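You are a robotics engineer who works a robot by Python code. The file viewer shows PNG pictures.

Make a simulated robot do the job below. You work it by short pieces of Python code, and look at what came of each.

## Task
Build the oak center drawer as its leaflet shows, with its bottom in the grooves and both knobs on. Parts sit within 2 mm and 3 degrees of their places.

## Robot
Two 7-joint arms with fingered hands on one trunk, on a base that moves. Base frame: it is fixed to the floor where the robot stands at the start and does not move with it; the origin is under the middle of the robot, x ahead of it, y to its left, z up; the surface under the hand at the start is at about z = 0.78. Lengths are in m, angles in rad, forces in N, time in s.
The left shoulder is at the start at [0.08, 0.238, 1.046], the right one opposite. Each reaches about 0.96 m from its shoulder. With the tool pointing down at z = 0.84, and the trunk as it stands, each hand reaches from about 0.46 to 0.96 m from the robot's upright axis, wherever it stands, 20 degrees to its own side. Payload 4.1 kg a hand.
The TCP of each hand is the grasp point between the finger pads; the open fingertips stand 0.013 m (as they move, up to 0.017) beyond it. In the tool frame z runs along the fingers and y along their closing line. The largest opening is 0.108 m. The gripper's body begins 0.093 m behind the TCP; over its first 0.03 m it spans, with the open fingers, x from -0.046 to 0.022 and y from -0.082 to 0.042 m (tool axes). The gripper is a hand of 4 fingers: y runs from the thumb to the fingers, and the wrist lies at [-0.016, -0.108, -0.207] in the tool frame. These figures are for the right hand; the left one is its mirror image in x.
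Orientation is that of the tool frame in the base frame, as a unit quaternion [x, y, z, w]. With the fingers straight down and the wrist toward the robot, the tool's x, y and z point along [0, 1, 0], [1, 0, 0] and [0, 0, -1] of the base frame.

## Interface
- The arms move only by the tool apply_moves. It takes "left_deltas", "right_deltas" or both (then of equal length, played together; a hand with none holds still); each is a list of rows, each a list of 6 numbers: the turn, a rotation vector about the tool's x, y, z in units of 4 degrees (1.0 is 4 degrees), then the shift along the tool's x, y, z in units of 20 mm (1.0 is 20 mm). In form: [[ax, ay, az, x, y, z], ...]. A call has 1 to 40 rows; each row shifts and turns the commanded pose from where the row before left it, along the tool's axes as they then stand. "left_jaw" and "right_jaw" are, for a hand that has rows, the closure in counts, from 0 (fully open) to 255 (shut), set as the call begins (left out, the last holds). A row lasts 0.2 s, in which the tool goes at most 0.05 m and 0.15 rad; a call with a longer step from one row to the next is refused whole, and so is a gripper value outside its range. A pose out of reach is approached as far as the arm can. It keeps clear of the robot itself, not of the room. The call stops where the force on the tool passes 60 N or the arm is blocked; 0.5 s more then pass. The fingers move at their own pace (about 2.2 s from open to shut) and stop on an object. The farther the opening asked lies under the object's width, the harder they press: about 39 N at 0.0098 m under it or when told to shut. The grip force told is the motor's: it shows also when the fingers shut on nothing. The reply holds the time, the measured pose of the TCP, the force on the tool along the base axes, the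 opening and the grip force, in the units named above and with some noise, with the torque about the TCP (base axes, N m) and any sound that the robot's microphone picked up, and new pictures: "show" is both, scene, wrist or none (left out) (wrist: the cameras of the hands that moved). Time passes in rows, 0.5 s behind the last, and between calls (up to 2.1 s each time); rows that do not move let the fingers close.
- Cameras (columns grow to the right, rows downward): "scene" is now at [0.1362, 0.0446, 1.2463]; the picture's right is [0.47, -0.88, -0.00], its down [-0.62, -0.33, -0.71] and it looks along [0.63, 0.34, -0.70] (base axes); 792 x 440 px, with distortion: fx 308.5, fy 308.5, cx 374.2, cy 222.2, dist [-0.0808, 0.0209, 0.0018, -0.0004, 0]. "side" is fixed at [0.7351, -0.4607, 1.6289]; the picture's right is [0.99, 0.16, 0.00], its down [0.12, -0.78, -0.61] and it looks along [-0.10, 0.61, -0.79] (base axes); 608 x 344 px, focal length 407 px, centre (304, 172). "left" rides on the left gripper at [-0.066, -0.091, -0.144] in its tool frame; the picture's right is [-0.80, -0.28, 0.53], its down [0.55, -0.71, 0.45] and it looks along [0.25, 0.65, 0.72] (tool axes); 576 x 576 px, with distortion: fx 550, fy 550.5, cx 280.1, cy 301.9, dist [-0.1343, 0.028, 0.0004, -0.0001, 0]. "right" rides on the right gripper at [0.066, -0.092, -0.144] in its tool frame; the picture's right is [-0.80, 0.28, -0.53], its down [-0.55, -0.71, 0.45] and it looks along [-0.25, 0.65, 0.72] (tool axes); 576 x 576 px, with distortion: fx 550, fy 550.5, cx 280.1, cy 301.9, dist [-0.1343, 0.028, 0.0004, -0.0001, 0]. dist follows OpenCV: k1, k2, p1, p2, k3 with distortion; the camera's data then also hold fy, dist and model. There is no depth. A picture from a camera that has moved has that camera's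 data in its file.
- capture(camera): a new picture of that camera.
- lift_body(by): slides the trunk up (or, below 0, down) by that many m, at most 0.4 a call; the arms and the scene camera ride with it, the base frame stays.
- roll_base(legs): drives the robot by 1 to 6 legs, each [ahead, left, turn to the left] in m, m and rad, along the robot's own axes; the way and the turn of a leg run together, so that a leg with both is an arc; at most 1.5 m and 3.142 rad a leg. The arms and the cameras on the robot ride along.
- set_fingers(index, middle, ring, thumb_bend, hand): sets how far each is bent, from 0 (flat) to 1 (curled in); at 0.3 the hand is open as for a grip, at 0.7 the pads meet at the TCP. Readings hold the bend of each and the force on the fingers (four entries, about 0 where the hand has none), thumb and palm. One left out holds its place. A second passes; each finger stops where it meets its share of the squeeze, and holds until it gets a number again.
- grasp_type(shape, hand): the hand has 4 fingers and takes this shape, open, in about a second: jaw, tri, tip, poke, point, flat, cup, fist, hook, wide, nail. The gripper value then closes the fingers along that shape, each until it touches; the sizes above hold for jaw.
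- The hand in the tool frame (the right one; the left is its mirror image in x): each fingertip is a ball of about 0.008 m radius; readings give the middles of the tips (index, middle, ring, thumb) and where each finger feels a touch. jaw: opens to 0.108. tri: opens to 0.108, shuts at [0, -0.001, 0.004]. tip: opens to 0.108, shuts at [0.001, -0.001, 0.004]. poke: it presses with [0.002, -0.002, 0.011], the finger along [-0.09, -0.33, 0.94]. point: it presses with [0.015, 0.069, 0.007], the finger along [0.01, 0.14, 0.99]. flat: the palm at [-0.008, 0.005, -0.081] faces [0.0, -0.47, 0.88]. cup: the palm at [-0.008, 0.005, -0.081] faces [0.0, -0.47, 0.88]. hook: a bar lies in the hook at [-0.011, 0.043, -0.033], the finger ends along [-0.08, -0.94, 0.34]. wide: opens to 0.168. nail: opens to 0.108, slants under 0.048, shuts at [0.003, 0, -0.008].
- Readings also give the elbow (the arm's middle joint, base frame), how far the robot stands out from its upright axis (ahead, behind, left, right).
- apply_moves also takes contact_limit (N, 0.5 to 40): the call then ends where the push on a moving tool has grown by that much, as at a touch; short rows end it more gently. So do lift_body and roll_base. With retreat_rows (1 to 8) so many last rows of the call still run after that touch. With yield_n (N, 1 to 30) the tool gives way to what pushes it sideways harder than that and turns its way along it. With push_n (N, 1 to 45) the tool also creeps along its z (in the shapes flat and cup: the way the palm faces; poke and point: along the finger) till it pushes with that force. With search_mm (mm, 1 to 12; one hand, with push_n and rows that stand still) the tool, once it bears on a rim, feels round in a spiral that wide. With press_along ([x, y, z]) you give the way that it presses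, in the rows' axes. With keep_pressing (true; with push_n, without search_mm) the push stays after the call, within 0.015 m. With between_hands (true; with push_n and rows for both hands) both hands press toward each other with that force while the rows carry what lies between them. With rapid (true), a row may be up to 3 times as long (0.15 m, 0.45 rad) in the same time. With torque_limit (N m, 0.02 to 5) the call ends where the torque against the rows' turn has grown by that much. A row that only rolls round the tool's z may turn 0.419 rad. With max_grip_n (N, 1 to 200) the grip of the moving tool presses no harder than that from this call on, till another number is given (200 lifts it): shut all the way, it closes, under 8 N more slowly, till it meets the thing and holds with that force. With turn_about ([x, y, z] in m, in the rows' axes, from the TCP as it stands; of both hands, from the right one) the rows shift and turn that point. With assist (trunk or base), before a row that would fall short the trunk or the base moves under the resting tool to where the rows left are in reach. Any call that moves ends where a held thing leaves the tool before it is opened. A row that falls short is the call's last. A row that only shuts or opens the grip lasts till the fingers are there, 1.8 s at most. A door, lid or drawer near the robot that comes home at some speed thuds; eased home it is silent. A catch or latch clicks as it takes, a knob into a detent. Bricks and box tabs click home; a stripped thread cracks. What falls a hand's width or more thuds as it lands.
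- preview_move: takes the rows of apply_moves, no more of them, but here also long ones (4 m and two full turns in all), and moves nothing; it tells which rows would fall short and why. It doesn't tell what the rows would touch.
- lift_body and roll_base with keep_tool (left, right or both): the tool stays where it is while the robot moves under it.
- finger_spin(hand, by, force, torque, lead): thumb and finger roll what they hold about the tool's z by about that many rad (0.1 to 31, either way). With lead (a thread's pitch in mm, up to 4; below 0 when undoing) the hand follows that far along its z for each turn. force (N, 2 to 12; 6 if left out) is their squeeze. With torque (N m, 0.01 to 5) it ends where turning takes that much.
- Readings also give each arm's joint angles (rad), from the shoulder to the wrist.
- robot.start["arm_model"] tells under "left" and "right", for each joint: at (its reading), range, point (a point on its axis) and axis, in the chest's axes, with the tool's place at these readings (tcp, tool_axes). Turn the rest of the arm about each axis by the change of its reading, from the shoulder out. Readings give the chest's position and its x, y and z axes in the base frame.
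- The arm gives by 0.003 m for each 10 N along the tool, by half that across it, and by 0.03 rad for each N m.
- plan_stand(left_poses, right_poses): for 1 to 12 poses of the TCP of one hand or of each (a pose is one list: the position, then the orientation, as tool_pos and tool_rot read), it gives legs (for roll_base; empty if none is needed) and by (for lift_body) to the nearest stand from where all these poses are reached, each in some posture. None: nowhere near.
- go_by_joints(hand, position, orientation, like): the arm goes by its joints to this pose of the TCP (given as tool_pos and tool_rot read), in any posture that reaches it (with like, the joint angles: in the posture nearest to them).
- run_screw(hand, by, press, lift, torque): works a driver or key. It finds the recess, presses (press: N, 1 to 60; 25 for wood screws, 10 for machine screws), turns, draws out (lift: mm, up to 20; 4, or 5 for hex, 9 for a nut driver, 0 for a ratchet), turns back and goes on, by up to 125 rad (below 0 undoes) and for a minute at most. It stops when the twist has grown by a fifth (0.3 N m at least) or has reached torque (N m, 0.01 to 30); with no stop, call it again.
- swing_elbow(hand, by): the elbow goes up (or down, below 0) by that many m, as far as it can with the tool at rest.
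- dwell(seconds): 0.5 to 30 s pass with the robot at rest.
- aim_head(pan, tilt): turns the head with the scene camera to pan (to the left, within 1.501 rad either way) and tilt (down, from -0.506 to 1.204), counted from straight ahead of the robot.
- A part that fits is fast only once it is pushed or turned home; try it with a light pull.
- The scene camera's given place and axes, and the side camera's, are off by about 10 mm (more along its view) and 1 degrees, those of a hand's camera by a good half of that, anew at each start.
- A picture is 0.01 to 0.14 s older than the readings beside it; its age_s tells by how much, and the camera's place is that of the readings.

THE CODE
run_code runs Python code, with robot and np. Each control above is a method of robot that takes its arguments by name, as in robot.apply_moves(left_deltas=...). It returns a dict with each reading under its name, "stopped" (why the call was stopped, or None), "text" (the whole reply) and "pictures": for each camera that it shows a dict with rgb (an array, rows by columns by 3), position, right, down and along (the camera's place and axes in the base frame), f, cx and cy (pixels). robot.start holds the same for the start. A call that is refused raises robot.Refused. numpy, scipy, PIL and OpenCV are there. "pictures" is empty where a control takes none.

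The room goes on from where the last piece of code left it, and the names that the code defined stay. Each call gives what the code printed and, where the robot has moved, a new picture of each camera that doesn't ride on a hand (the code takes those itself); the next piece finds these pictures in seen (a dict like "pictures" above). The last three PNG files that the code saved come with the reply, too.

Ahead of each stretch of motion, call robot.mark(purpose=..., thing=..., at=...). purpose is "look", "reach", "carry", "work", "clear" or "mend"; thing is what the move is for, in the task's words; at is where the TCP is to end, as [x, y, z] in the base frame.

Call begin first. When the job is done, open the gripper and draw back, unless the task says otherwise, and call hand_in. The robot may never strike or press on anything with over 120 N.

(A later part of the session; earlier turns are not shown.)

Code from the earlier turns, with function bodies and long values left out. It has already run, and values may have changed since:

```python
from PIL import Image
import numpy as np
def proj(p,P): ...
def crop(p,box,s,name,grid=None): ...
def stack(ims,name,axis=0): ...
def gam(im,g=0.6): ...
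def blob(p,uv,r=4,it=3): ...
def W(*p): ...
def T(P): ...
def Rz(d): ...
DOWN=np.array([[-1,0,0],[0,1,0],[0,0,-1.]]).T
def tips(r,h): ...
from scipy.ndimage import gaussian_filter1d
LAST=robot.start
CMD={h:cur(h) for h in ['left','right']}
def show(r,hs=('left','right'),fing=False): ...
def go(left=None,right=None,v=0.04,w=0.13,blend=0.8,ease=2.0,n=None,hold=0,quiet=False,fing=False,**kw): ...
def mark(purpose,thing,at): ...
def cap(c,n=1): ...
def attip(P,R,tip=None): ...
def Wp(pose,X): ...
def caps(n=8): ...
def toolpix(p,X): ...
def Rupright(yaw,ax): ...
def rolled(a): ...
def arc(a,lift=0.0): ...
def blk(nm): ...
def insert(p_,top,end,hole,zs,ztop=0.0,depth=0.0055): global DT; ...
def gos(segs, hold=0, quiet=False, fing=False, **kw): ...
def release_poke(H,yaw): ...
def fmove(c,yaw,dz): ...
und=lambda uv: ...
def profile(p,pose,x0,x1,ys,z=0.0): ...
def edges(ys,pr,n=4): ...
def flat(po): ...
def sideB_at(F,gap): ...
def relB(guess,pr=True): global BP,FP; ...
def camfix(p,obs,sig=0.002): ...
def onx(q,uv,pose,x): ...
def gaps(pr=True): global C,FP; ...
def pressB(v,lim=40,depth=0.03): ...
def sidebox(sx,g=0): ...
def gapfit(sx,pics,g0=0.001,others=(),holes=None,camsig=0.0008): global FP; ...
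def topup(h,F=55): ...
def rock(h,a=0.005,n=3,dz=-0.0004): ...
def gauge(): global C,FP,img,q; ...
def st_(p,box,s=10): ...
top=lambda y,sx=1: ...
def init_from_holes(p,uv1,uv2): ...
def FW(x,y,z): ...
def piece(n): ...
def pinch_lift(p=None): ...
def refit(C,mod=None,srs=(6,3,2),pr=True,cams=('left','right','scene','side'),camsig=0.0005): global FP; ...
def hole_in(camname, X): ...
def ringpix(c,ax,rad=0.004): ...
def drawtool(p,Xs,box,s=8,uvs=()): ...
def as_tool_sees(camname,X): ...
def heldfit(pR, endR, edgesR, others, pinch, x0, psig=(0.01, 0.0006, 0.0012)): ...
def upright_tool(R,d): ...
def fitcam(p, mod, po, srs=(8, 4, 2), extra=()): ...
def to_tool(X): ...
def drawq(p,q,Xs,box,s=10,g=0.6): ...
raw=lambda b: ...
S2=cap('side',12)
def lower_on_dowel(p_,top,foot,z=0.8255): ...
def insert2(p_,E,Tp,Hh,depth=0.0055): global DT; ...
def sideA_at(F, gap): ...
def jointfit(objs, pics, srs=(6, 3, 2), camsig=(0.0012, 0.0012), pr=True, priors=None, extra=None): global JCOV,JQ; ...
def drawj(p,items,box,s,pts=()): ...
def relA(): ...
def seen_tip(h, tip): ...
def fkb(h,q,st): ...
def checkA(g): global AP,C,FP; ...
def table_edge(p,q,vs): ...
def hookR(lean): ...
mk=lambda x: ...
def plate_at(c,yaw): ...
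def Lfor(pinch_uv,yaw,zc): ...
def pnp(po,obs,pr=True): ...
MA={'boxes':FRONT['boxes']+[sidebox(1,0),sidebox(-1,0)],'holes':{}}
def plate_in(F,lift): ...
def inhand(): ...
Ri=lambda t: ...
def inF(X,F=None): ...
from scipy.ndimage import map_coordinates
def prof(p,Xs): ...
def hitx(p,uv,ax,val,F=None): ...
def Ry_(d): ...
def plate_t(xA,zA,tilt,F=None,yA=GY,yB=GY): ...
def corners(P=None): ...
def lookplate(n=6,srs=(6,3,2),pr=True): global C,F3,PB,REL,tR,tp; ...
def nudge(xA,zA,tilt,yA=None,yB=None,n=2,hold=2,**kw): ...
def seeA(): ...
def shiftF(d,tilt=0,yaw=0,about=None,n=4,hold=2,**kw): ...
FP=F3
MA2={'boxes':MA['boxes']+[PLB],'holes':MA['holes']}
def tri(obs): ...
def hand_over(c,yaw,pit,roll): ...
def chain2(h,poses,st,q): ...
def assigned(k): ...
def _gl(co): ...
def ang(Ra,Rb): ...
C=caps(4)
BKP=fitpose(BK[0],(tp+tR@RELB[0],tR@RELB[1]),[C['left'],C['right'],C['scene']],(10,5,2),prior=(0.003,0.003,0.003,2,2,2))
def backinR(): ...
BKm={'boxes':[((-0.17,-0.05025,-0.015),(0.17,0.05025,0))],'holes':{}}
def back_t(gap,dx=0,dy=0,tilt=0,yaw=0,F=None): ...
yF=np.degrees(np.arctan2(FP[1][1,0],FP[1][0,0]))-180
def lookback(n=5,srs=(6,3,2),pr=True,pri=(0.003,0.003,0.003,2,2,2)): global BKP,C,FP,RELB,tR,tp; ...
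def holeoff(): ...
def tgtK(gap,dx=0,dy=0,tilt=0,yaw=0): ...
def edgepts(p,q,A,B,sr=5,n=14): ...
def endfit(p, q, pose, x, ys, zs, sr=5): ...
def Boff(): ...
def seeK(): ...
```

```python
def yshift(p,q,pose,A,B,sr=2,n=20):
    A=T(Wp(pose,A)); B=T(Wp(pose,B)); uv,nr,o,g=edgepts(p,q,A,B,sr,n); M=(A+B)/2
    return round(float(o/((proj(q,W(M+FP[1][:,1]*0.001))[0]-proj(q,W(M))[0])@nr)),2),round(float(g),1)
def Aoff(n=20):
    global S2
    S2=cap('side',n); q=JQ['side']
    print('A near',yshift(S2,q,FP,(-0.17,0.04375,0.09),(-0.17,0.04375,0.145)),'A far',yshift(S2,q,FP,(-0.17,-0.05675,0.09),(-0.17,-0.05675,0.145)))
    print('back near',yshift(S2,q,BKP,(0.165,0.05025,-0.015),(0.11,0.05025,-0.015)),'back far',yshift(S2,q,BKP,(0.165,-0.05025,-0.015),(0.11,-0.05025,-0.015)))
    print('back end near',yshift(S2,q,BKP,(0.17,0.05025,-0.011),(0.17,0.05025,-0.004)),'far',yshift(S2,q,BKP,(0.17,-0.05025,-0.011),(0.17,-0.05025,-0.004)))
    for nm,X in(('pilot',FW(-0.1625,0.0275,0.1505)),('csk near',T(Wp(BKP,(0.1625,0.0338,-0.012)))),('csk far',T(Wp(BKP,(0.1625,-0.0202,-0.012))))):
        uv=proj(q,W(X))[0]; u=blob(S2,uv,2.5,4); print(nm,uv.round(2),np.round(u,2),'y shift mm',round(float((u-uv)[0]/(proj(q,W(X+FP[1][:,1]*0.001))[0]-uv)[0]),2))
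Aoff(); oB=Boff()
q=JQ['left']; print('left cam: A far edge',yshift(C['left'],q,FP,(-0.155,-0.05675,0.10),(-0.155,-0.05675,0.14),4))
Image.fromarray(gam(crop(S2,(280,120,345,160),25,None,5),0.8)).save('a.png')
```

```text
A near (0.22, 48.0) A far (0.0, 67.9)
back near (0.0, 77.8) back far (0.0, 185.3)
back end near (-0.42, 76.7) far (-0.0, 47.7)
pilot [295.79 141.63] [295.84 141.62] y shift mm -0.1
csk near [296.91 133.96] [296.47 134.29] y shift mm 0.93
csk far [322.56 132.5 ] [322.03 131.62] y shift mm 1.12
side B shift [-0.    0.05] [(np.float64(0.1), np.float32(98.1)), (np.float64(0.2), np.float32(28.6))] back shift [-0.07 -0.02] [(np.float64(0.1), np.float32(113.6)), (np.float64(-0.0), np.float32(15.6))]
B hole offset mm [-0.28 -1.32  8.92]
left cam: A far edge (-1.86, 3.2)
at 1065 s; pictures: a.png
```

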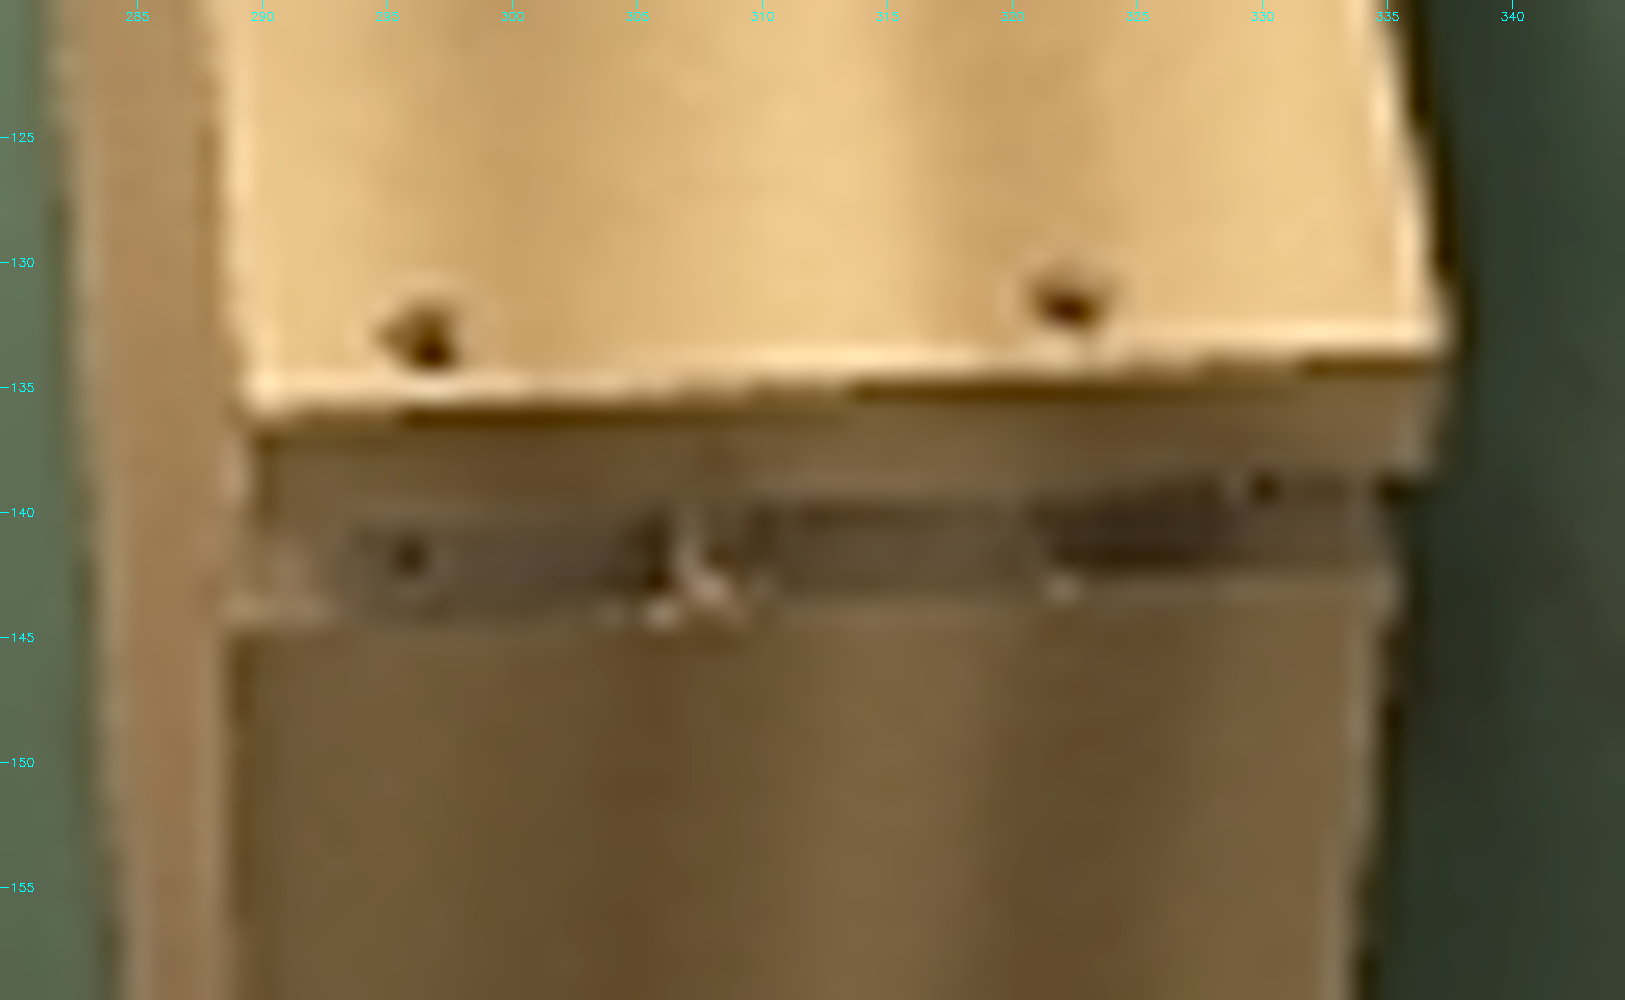

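```python
t1=tgtK(0.0105,tilt=-0.55,dy=-0.0003); t2=tgtK(0.008,tilt=0,dy=-0.0003)
r=gos([dict(right=[t1],n=2,ease=0),dict(right=[t2],n=4,ease=0)],hold=2)
lookback(); seeK()
```

```text
right p [-0.0058  0.6795  0.9922] d(mm) [ 1.  -0.4 -0.3] dR [-0.   0.3 -0. ] F [ 2.   0.  -3.3] M [ 0.04 -0.02 -0.04] w 0.0948 g 38.6
  | left_mean force: [0.15, 1.23, -0.03] | left_touch: [[-0.0102, 0.0499, 0.0011], [0.0088, 0.0489, 0.0045], [0.0269, 0.0489, 0.0], [0.0062, -0.0507, -0.0026]] | right_mean force: [0.32, -1.94, -2.94] | right_touch: [[0.0095, 0.0474, 0.001], [-0.0097, 0.0487, 0.0054], [-0.027, 0.0491, -0.0004], [-0.0062, -0.0508, -0.004]] | right joints allow a turn about the tool's z of: [1.396, -1.222] | stops so far: 4, the hardest at 68 N
 obj 0 left 57 0 mad 0.10; obj 1 left 81 0 mad 0.29; obj 0 right 34 0 mad 0.23; obj 0 scene 45 0 mad 0.11; obj 1 scene 84 0 mad 0.13; obj 0 side 25 0 mad 0.08; obj 1 side 28 0 mad 0.16;
mid-plane centre in right tool [ 0.003  -0.0013  0.0033] [ 1.72 -1.74 -1.32]
holes vs dowels mm (B,A) [[0.1, 0.0, 8.2], [0.1, -0.1, 7.4]] roll 0.01
at 1067 s; pictures: scene, side, a.png
```

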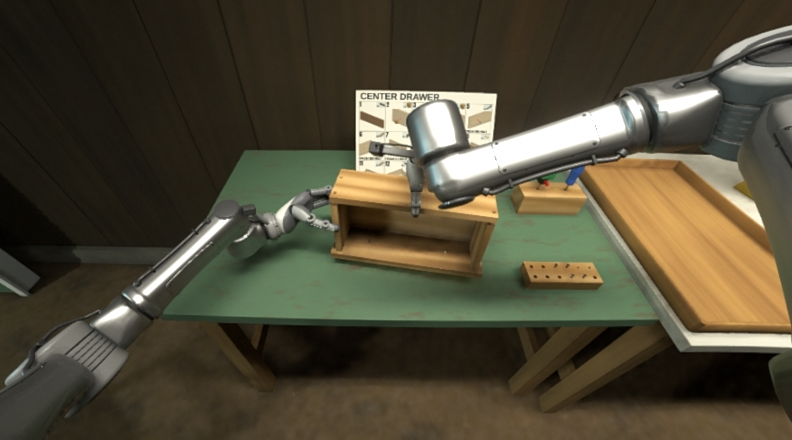

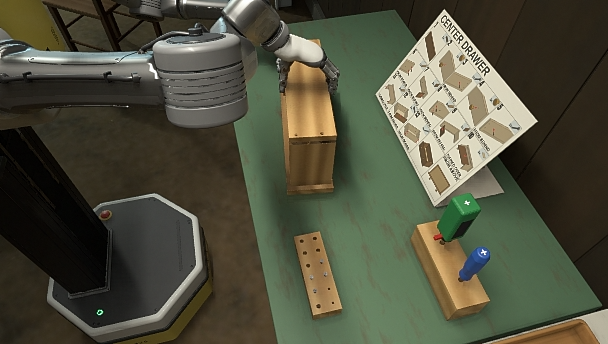

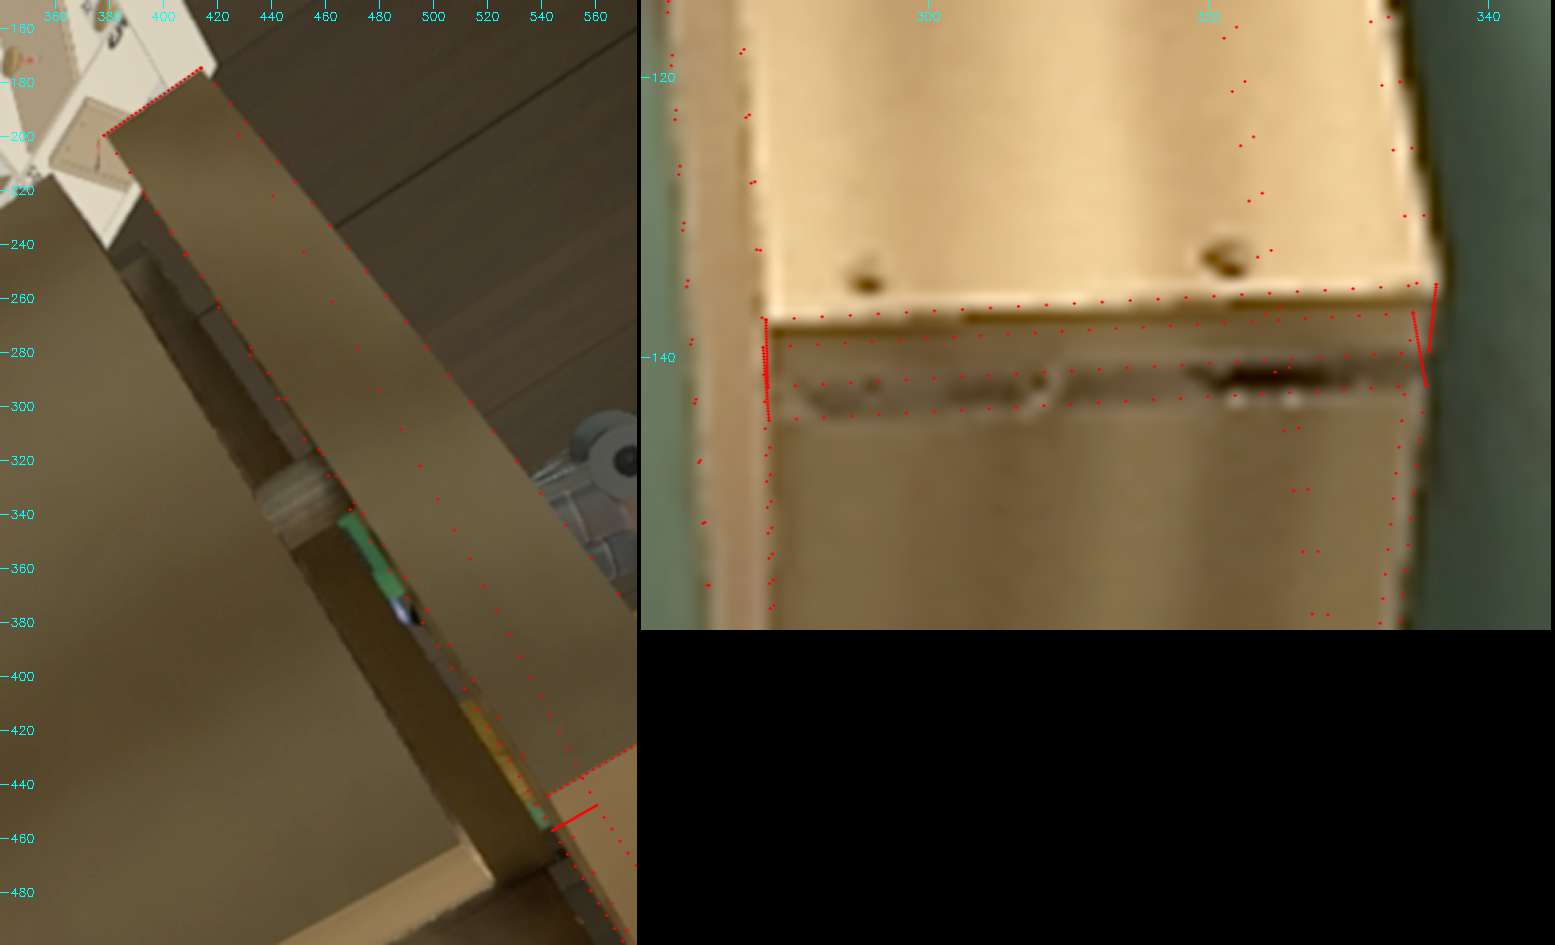

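```python
p,R=CMD['right']; up=FP[1][:,2]
r=go(right=[p-0.015*up+[0.0007,0,0]],v=0.0015,ease=0,contact_limit=19,fing=True); show(r,['left'])
lookback(); seeK()
```

```text
STOPPED: stopped in row 11 (right hand): the force on the tool changed by as much as was asked; the commanded pose now lies on the row's line, as far along as the tool got
right p [-0.0055  0.6807  0.9884] d(mm) [ 0.6  0.8 10.9] dR [ 0.1  0.2 -0. ] F [-0.1  0.3  1.4] M [ 0.12 -0.02  0.02] w 0.0948 g 38.9
   ff [20.9, 11.8, 7.4, 0.0, 39.5, 0.1] tips [[0.0083, 0.0516, 0.005], [-0.0086, 0.0539, 0.005], [-0.0253, 0.0539, 0.0002], [-0.0071, -0.0563, 0.0023]] bend [0.37, 0.36, 0.36, 0.38]
  | left_touch: [[-0.0097, 0.0488, 0.0009], [0.0082, 0.0476, 0.0047], [0.0269, 0.049, -0.0001], [0.0054, -0.0513, -0.0026]] | right_touch: [[0.0092, 0.0477, -0.0003], [-0.0088, 0.0492, 0.005], [-0.0256, 0.0494, 0.0006], [-0.0064, -0.0508, -0.0057]] | right joints allow a turn about the tool's z of: [1.396, -1.222] | stops so far: 4, the hardest at 68 N | stopped in row 11 (right hand): the force on the tool changed by as much as was asked; the commanded pose now lies on the row's line, as far along as the tool got
STOPPED: stopped in row 11 (right hand): the force on the tool changed by as much as was asked; the commanded pose now lies on the row's line, as far along as the tool got
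left p [-0.171   0.7057  0.9198] d(mm) [ 0.7 -0.4  1.5] dR [-0.4 -0.1  0.4] F [-0.4  0.6  0.5] M [-0.1   0.03  0.09] w 0.0944 g 29.4
  | left_touch: [[-0.0097, 0.0488, 0.0009], [0.0082, 0.0476, 0.0047], [0.0269, 0.049, -0.0001], [0.0054, -0.0513, -0.0026]] | right_touch: [[0.0092, 0.0477, -0.0003], [-0.0088, 0.0492, 0.005], [-0.0256, 0.0494, 0.0006], [-0.0064, -0.0508, -0.0057]] | right joints allow a turn about the tool's z of: [1.396, -1.222] | stops so far: 4, the hardest at 68 N | stopped in row 11 (right hand): the force on the tool changed by as much as was asked; the commanded pose now lies on the row's line, as far along as the tool got
 obj 0 left 48 0 mad 0.11; obj 1 left 79 0 mad 0.29; obj 0 right 32 0 mad 0.20; obj 0 scene 44 0 mad 0.11; obj 1 scene 83 0 mad 0.13; obj 0 side 25 0 mad 0.08; obj 1 side 26 0 mad 0.16;
mid-plane centre in right tool [ 0.0022 -0.0019  0.0028] [ 1.83 -1.69 -1.38]
holes vs dowels mm (B,A) [[0.1, -0.0, 4.7], [0.1, -0.1, 3.9]] roll -0.05
at 1070 s; pictures: scene, side, a.png
```

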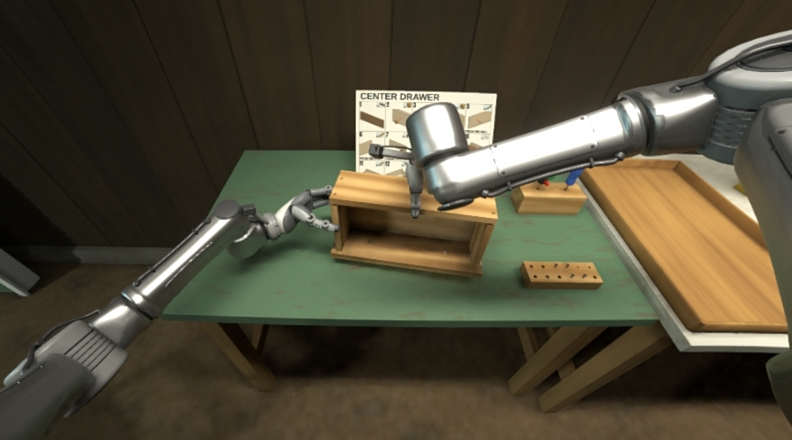

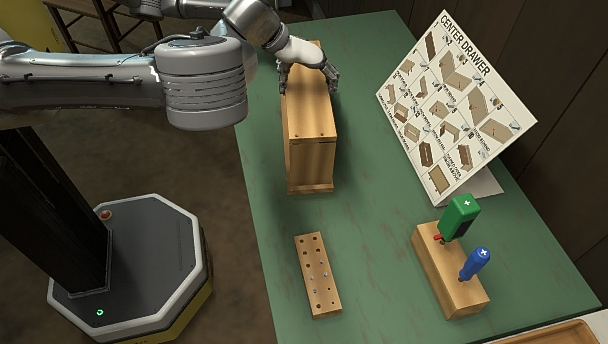

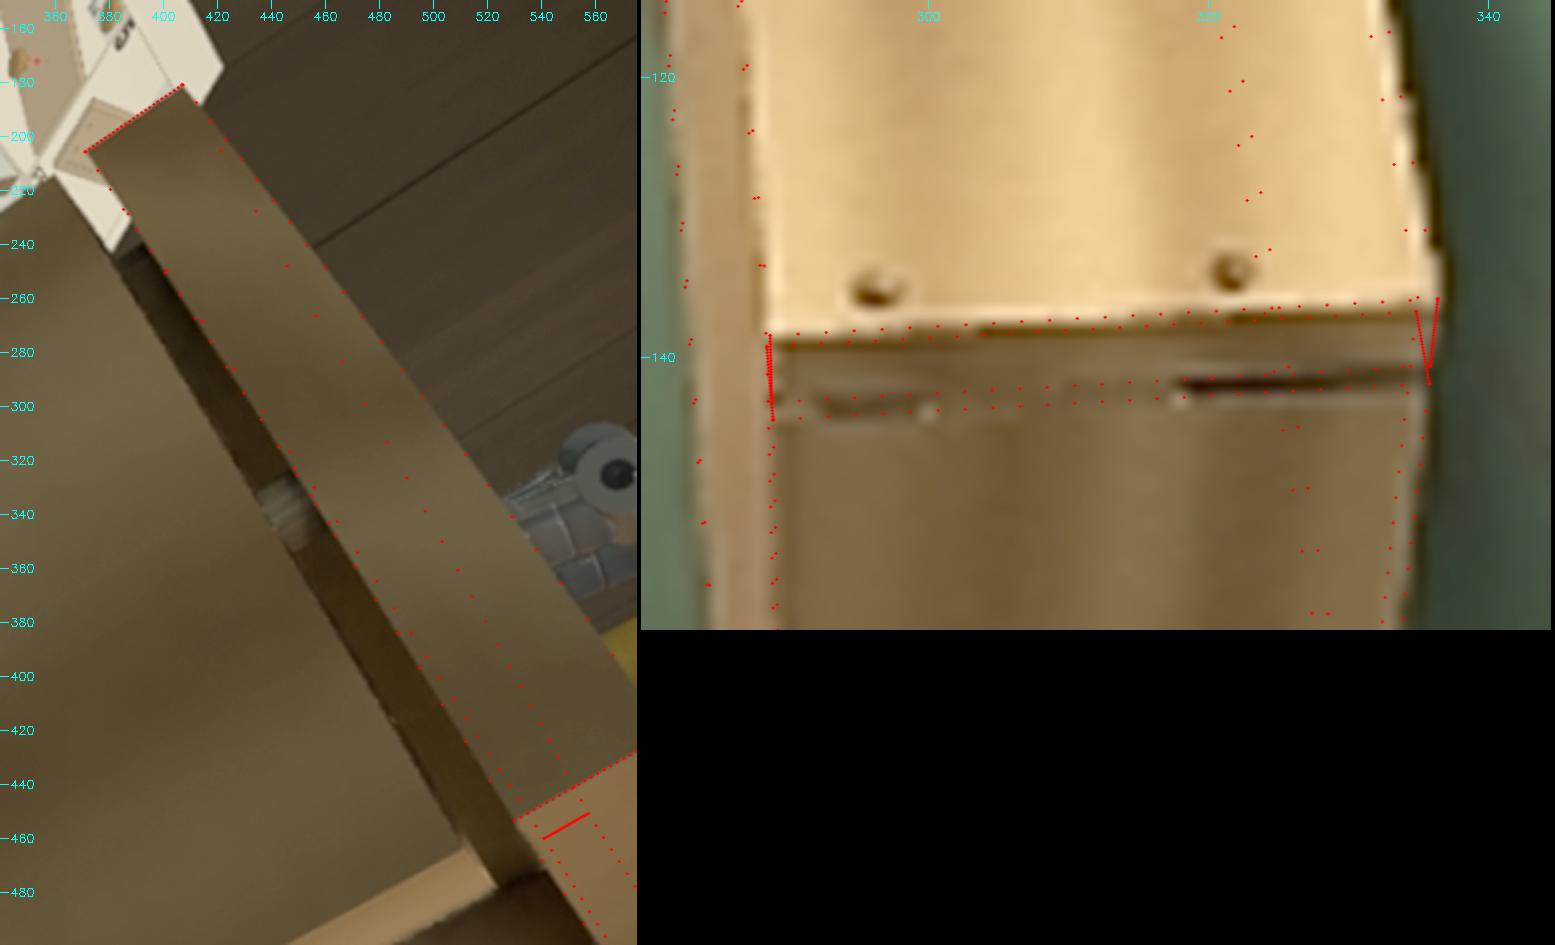

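```python
p,R=CMD['right']
top=FW(0,0.0005,0.1505+0.0043+0.015); RP=Rz(yF)@DOWN; PT_=np.array([-0.002,0,0.012]); tg=attip(top+[0,0,0.005],RP,PT_)
gos([dict(right=[p],n=3,ease=0),dict(right=[p+[0,0,0.015],(tg[0]+[0,0,0.004],RP)],n=4,ease=1)],right_jaw=70,quiet=True)
r=gos([dict(right=[CMD['right'][0]],n=11,ease=0),dict(right=[tg],n=2,ease=0)],right_jaw=255,max_grip_n=25,fing=True)
C=caps(3); print(inF(T(tips(LAST,'right')),FP).round(4))
```

```text
right p [-0.0117  0.6738  1.0098] d(mm) [-0.1  0.9 -1. ] dR [-0.2 -0.1 -0. ] F [ 0.7 -0.1  0.5] M [ 0.01 -0.    0.01] w 0.0 g 24.8
   ff [0.1, 0.0, 0.1, 0.1, 0.1, 0.1] tips [[0.0097, 0.0043, 0.005], [-0.01, 0.0008, 0.0029], [-0.0282, 0.0041, 0.0003], [0.0019, -0.0016, 0.0011]] bend [0.7, 0.72, 0.71, 0.74]
  | left_touch: [[-0.0102, 0.0482, 0.0007], [0.0083, 0.0483, 0.005], [0.0266, 0.0479, 0.0003], [0.0056, -0.0524, -0.0031]] | right joints allow a turn about the tool's z of: [2.269, -1.047] | stops so far: 4, the hardest at 68 N
[[ 0.012  -0.0045  0.1808]
 [-0.0077 -0.0011  0.1829]
 [-0.0259 -0.0044  0.1855]
 [ 0.0041  0.0014  0.1847]]
at 1082 s; pictures: scene, side
```

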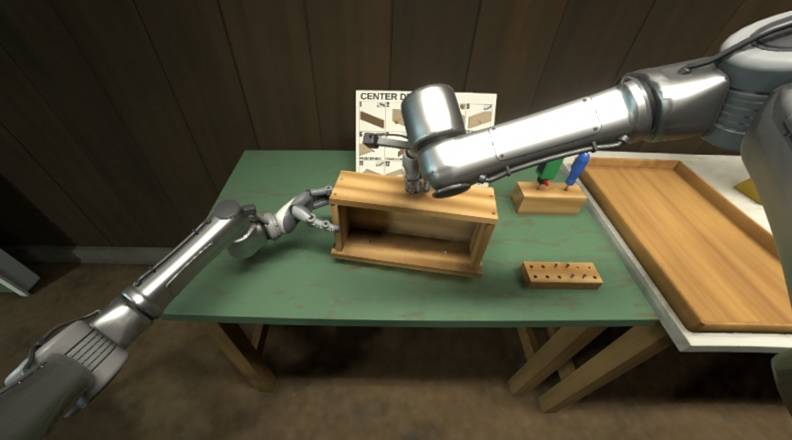

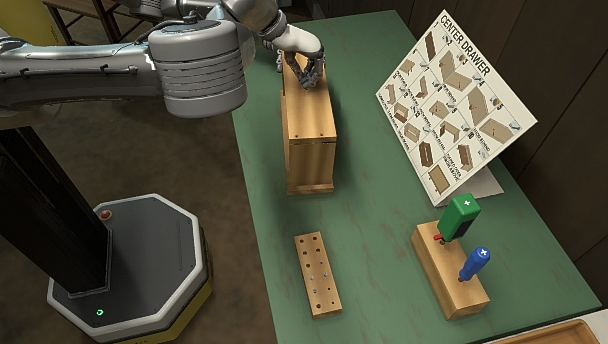

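```python
p,R=CMD['right']; p=p+FP[1]@[0,0.002,0]
mark('work','back',p-0.01*up)
r=go(right=[p-0.003*up,p-0.032*up],v=0.0022,ease=0,blend=0.2,hold=2,fing=True); show(r,['left'])
def lookbox(n=5,srs=(4,2)):
    global C,BKP,FP
    C=caps(n); BKP,FP=jointfit([(BKm,BKP),({'boxes':MA2['boxes'],'holes':{}},FP)],list(C.values()),srs=srs,priors=[(0.003,0.003,0.003,1,1,1),(0.002,0.002,0.0005,0.5,0.5,1.)])
    print('holes vs dowels mm (B,A)',(holeoff()*1000).round(1).tolist(),'roll',np.degrees(np.arcsin((FP[1].T@BKP[1])[2,1])).round(2))
BKP=back_t(0.001); lookbox(srs=(8,4,2))
stack([gam(crop(C['left'],(340,170,576,500),2.9,None,20),0.55),gam(crop(C['side'],(280,115,345,160),14,None,10),0.8)],'a.png',1);
```

```text
right p [-0.0153  0.6731  1.0021] d(mm) [-3.4  2.5 23.3] dR [1.4 0.5 0.1] F [ 4.7 -0.5 50.1] M [0.23 0.22 0.07] w 0.0 g 25.4
   ff [70.5, 0.1, 0.2, 0.0, 0.0, 0.0] tips [[0.009, 0.0026, 0.0038], [-0.0086, -0.0003, 0.0016], [-0.0282, 0.0041, 0.0003], [0.0013, -0.0035, 0.0025]] bend [0.71, 0.72, 0.71, 0.72]
  | left_mean force: [3.45, 1.42, 0.05] | left_touch: [[-0.0105, 0.0477, 0.0007], [0.009, 0.0482, 0.0053], [0.0268, 0.0479, 0.0], [0.0052, -0.0513, -0.0028]] | right_mean force: [0.6, -3.55, 49.48] | right_touch: [[0.005, 0.0028, 0.0085], -, -, -] | right joints allow a turn about the tool's z of: [1.396, -1.047] | stops so far: 4, the hardest at 68 N
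left p [-0.1719  0.7053  0.9186] d(mm) [-0.2 -0.8  0.3] dR [-0.3 -0.   0.4] F [ 0.2  2.9 -0.5] M [-0.11  0.04  0.06] w 0.0954 g 30.1
  | left_mean force: [3.45, 1.42, 0.05] | left_touch: [[-0.0105, 0.0477, 0.0007], [0.009, 0.0482, 0.0053], [0.0268, 0.0479, 0.0], [0.0052, -0.0513, -0.0028]] | right_mean force: [0.6, -3.55, 49.48] | right_touch: [[0.005, 0.0028, 0.0085], -, -, -] | right joints allow a turn about the tool's z of: [1.396, -1.047] | stops so far: 4, the hardest at 68 N
 obj 0 left 45 0 mad 0.08; obj 1 left 83 0 mad 0.15; obj 0 right 39 0 mad 0.09; obj 0 scene 45 0 mad 0.08; obj 1 scene 77 0 mad 0.12; obj 0 side 25 0 mad 0.13; obj 1 side 24 0 mad 0.16;
holes vs dowels mm (B,A) [[-0.2, -0.3, 1.6], [-0.2, -0.7, -0.2]] roll 0.2
at 1086 s; pictures: scene, side, a.png
```

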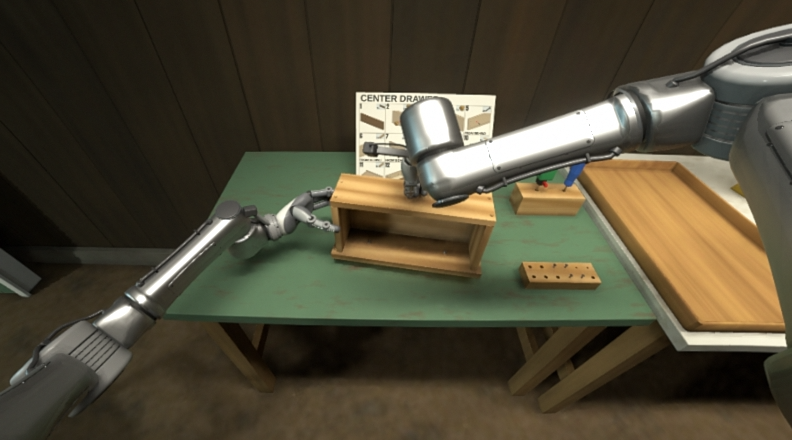

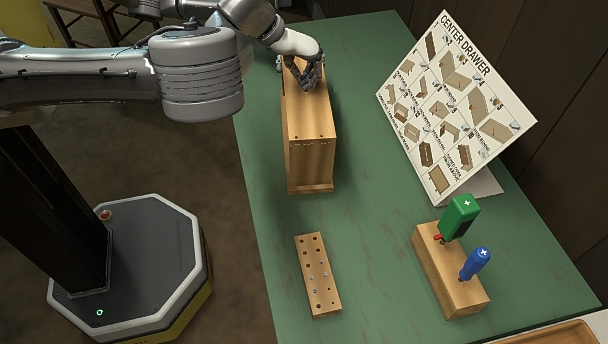

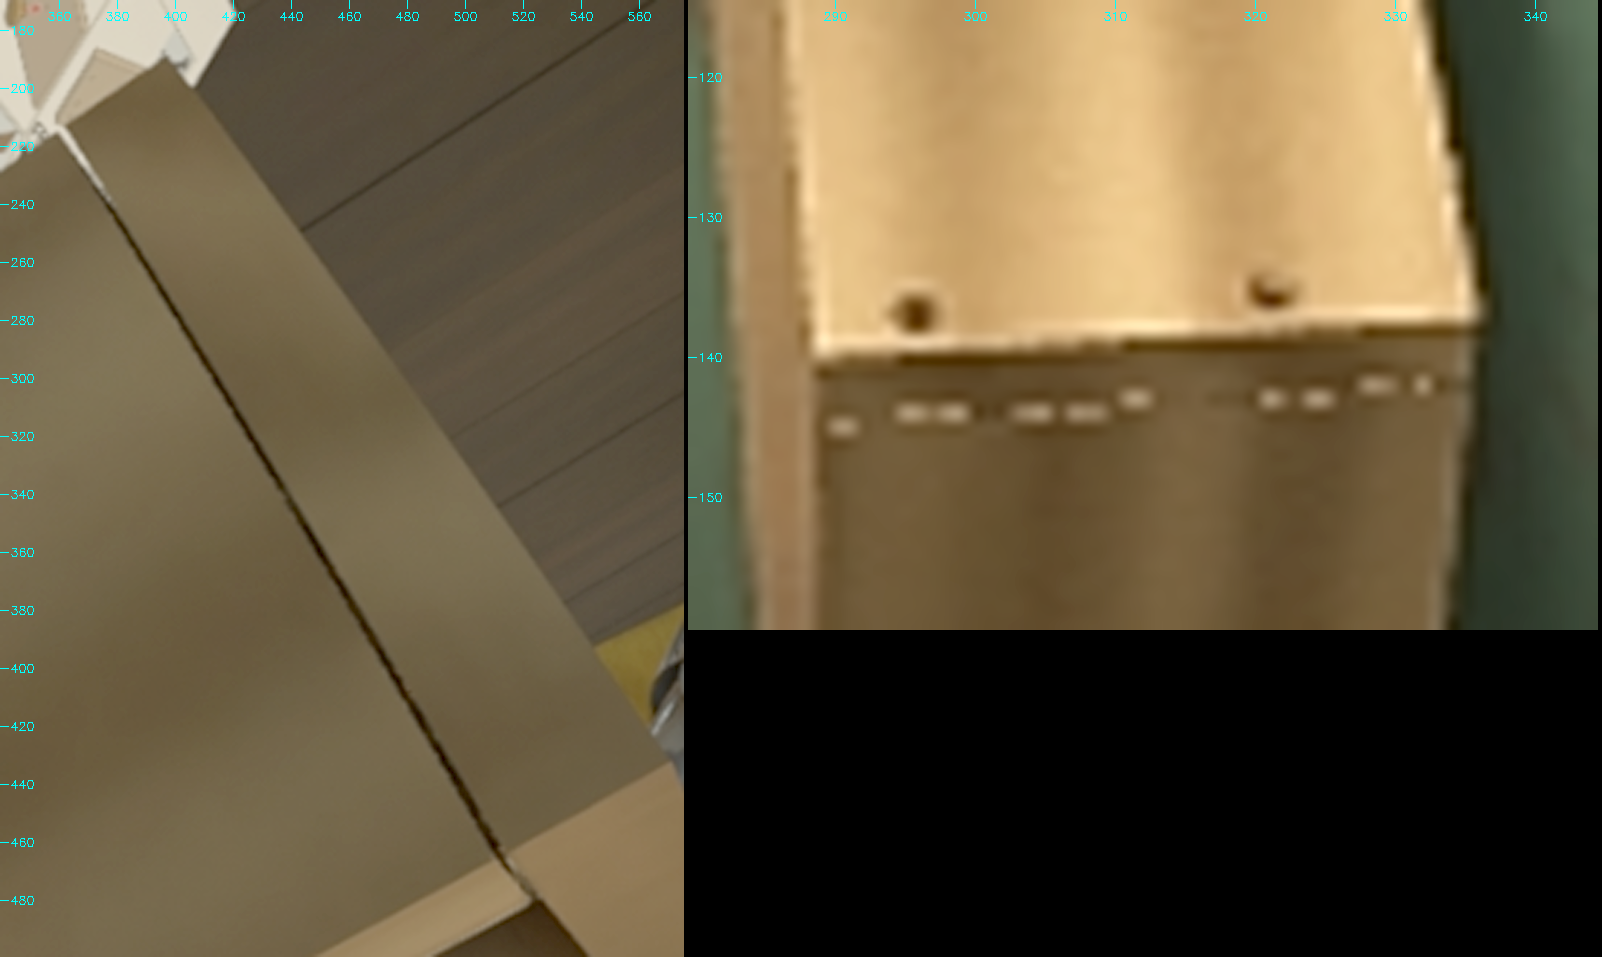

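```python
pB=p+FP[1]@[0.118,0,0]
mark('work','back',pB-0.01*up)
r=gos([dict(right=[p-0.001*up,pB+0.001*up,pB-0.006*up],v=0.025,ease=1.5,blend=0.4),dict(right=[pB-0.0305*up],v=0.003,ease=0)],hold=2,fing=True); show(r,['left'])
lookbox()
stack([gam(crop(C['left'],(340,170,576,500),2.9,None,20),0.55),gam(crop(C['side'],(280,115,345,160),14,None,10),0.8)],'a.png',1);
```

```text
right p [-0.1314  0.6915  1.0005] d(mm) [-3.   2.1 20.9] dR [1.1 0.4 0.1] F [ 3.4 -1.8 46.3] M [0.14 0.16 0.  ] w 0.0 g 25.2
   ff [67.3, 0.0, 0.0, 0.0, 0.0, 0.1] tips [[0.009, 0.0026, 0.0038], [-0.0086, -0.0003, 0.0016], [-0.0282, 0.0041, 0.0003], [0.0013, -0.0035, 0.0025]] bend [0.71, 0.72, 0.71, 0.72]
  | left_mean force: [3.07, 2.68, 0.18] | left_touch: [[-0.0087, 0.049, 0.0011], [0.0094, 0.0485, 0.005], [0.0264, 0.0493, 0.0005], [0.0059, -0.0512, -0.0032]] | right_mean force: [-0.8, -4.08, 46.52] | right_touch: [[0.0049, 0.003, 0.0081], -, -, -] | right joints allow a turn about the tool's z of: [2.094, -1.222] | stops so far: 4, the hardest at 68 N
left p [-0.1723  0.7054  0.9188] d(mm) [-0.6 -0.6  0.5] dR [-0.5 -0.2  0.7] F [-1.1  3.3 -0.4] M [-0.19  0.01  0.17] w 0.0949 g 30.6
  | left_mean force: [3.07, 2.68, 0.18] | left_touch: [[-0.0087, 0.049, 0.0011], [0.0094, 0.0485, 0.005], [0.0264, 0.0493, 0.0005], [0.0059, -0.0512, -0.0032]] | right_mean force: [-0.8, -4.08, 46.52] | right_touch: [[0.0049, 0.003, 0.0081], -, -, -] | right joints allow a turn about the tool's z of: [2.094, -1.222] | stops so far: 4, the hardest at 68 N
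 obj 0 left 26 0 mad 0.18; obj 1 left 59 0 mad 0.19; obj 0 right 37 0 mad 0.33; obj 1 right 63 0 mad 0.41; obj 0 scene 47 0 mad 0.09; obj 1 scene 79 0 mad 0.09; obj 0 side 34 0 mad 0.11; obj 1 side 27 0 mad 0.17;
holes vs dowels mm (B,A) [[-0.2, -0.1, 0.1], [-0.2, 0.2, 0.1]] roll 0.02
at 1091 s; pictures: scene, side, a.png
```

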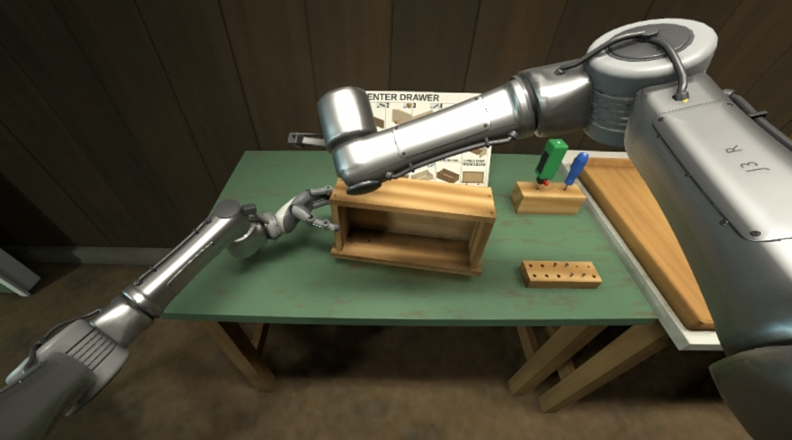

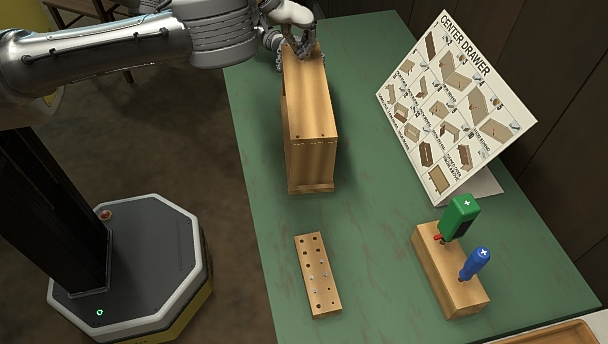

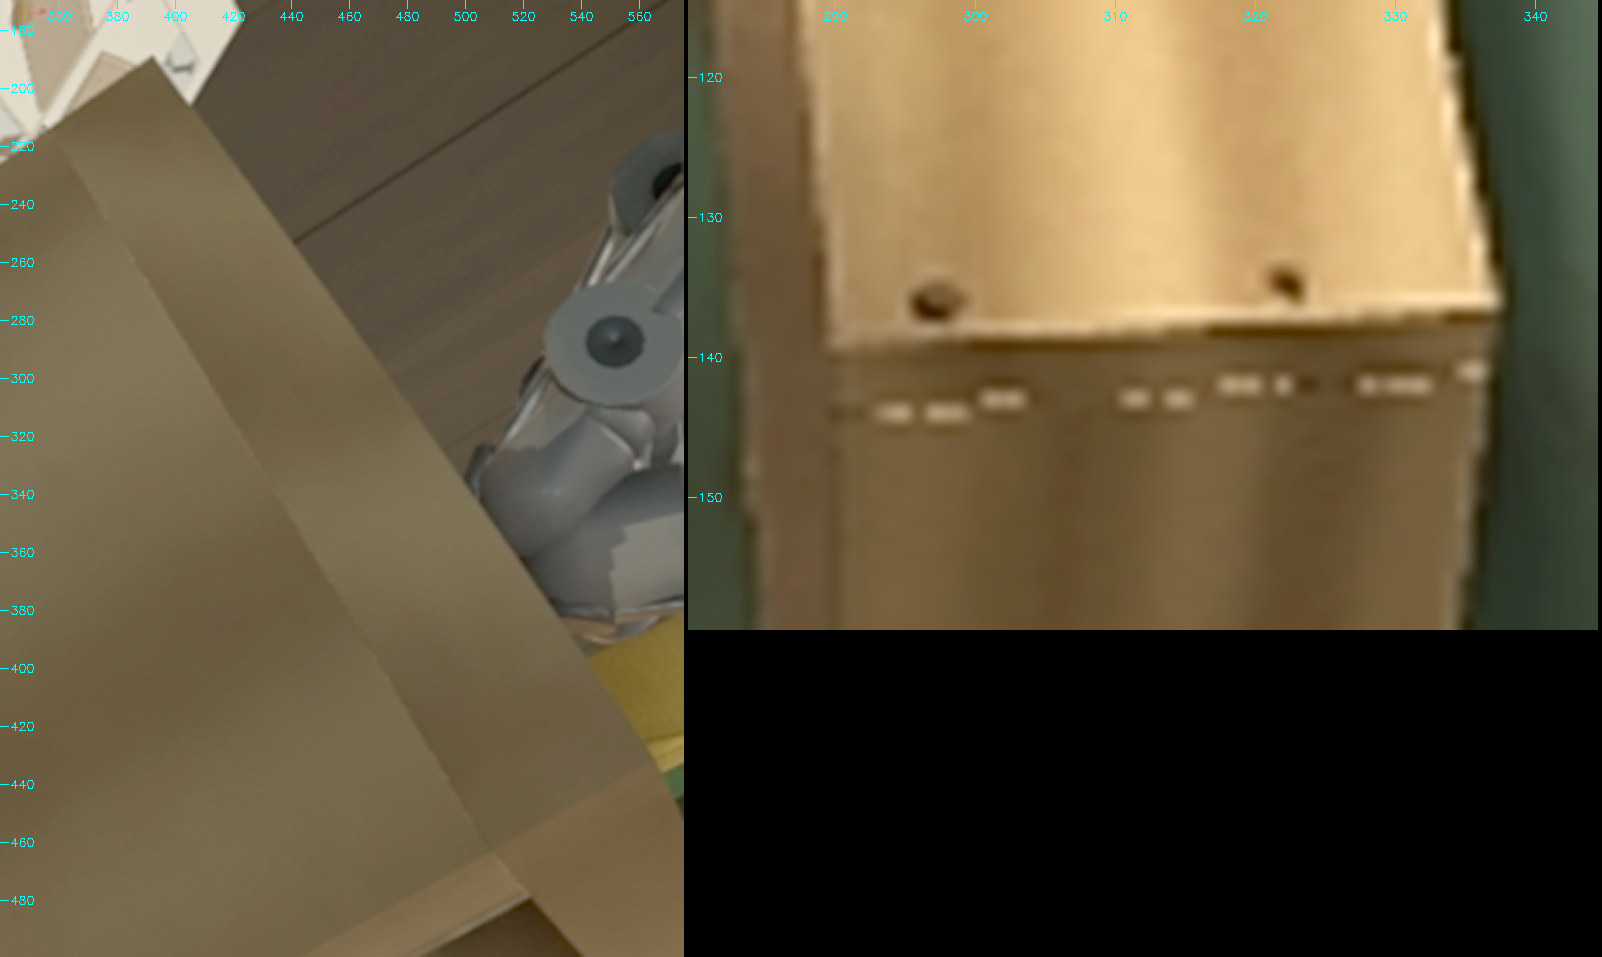

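```python
pA=p+FP[1]@[-0.118,0,0]
mark('work','back',pA-0.01*up)
r=gos([dict(right=[pB+0.001*up,pA+0.002*up,pA-0.006*up],v=0.035,ease=1.5,blend=0.3),dict(right=[pA-0.0305*up],v=0.004,ease=0)],fing=True); show(r,['left'])
S3=cap('side',8)
mark('clear','back',pA+0.06*up)
r=go(right=[pA+0.0*up,pA+0.05*up+[0.03,0.01,0]],v=0.02,ease=1.5,quiet=True)
lookbox()
stack([gam(crop(S3,(280,115,345,160),12,None,10),0.8),gam(crop(C['side'],(280,115,345,205),9,None,10),0.8)],'a.png',1);
```

```text
right p [0.1037 0.6543 1.0019] d(mm) [-1.1  1.4 20.9] dR [1.4 0.1 0.1] F [ 6.5 -1.3 44.6] M [ 0.2   0.15 -0.05] w 0.0 g 25.4
   ff [64.9, 0.0, 0.0, 0.0, 0.0, 0.1] tips [[0.009, 0.0026, 0.0038], [-0.0086, -0.0003, 0.0016], [-0.0282, 0.0041, 0.0003], [0.0013, -0.0035, 0.0025]] bend [0.71, 0.72, 0.71, 0.72]
  | left_touch: [[-0.0095, 0.0477, 0.0004], [0.0105, 0.0473, 0.0047], [0.0274, 0.0474, 0.0012], [0.0051, -0.0522, -0.0026]] | right_touch: [[0.0053, 0.0034, 0.0075], -, -, -] | right joints allow a turn about the tool's z of: [1.396, -1.047] | stops so far: 4, the hardest at 68 N
left p [-0.172   0.7048  0.9192] d(mm) [-0.3 -1.3  0.9] dR [-0.4 -0.1  0.5] F [-1.9  1.9  0.6] M [-0.15  0.06  0.13] w 0.0947 g 30.1
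  | left_touch: [[-0.0095, 0.0477, 0.0004], [0.0105, 0.0473, 0.0047], [0.0274, 0.0474, 0.0012], [0.0051, -0.0522, -0.0026]] | right_touch: [[0.0053, 0.0034, 0.0075], -, -, -] | right joints allow a turn about the tool's z of: [1.396, -1.047] | stops so far: 4, the hardest at 68 N
 obj 0 left 24 0 mad 0.06; obj 1 left 72 0 mad 0.24; obj 0 right 49 0 mad 0.05; obj 0 scene 52 0 mad 0.12; obj 1 scene 82 0 mad 0.09; obj 0 side 20 0 mad 0.16; obj 1 side 27 0 mad 0.11;
holes vs dowels mm (B,A) [[0.0, -0.2, 0.2], [0.0, -0.6, -0.4]] roll 0.18
at 1097 s; pictures: scene, side, a.png
```

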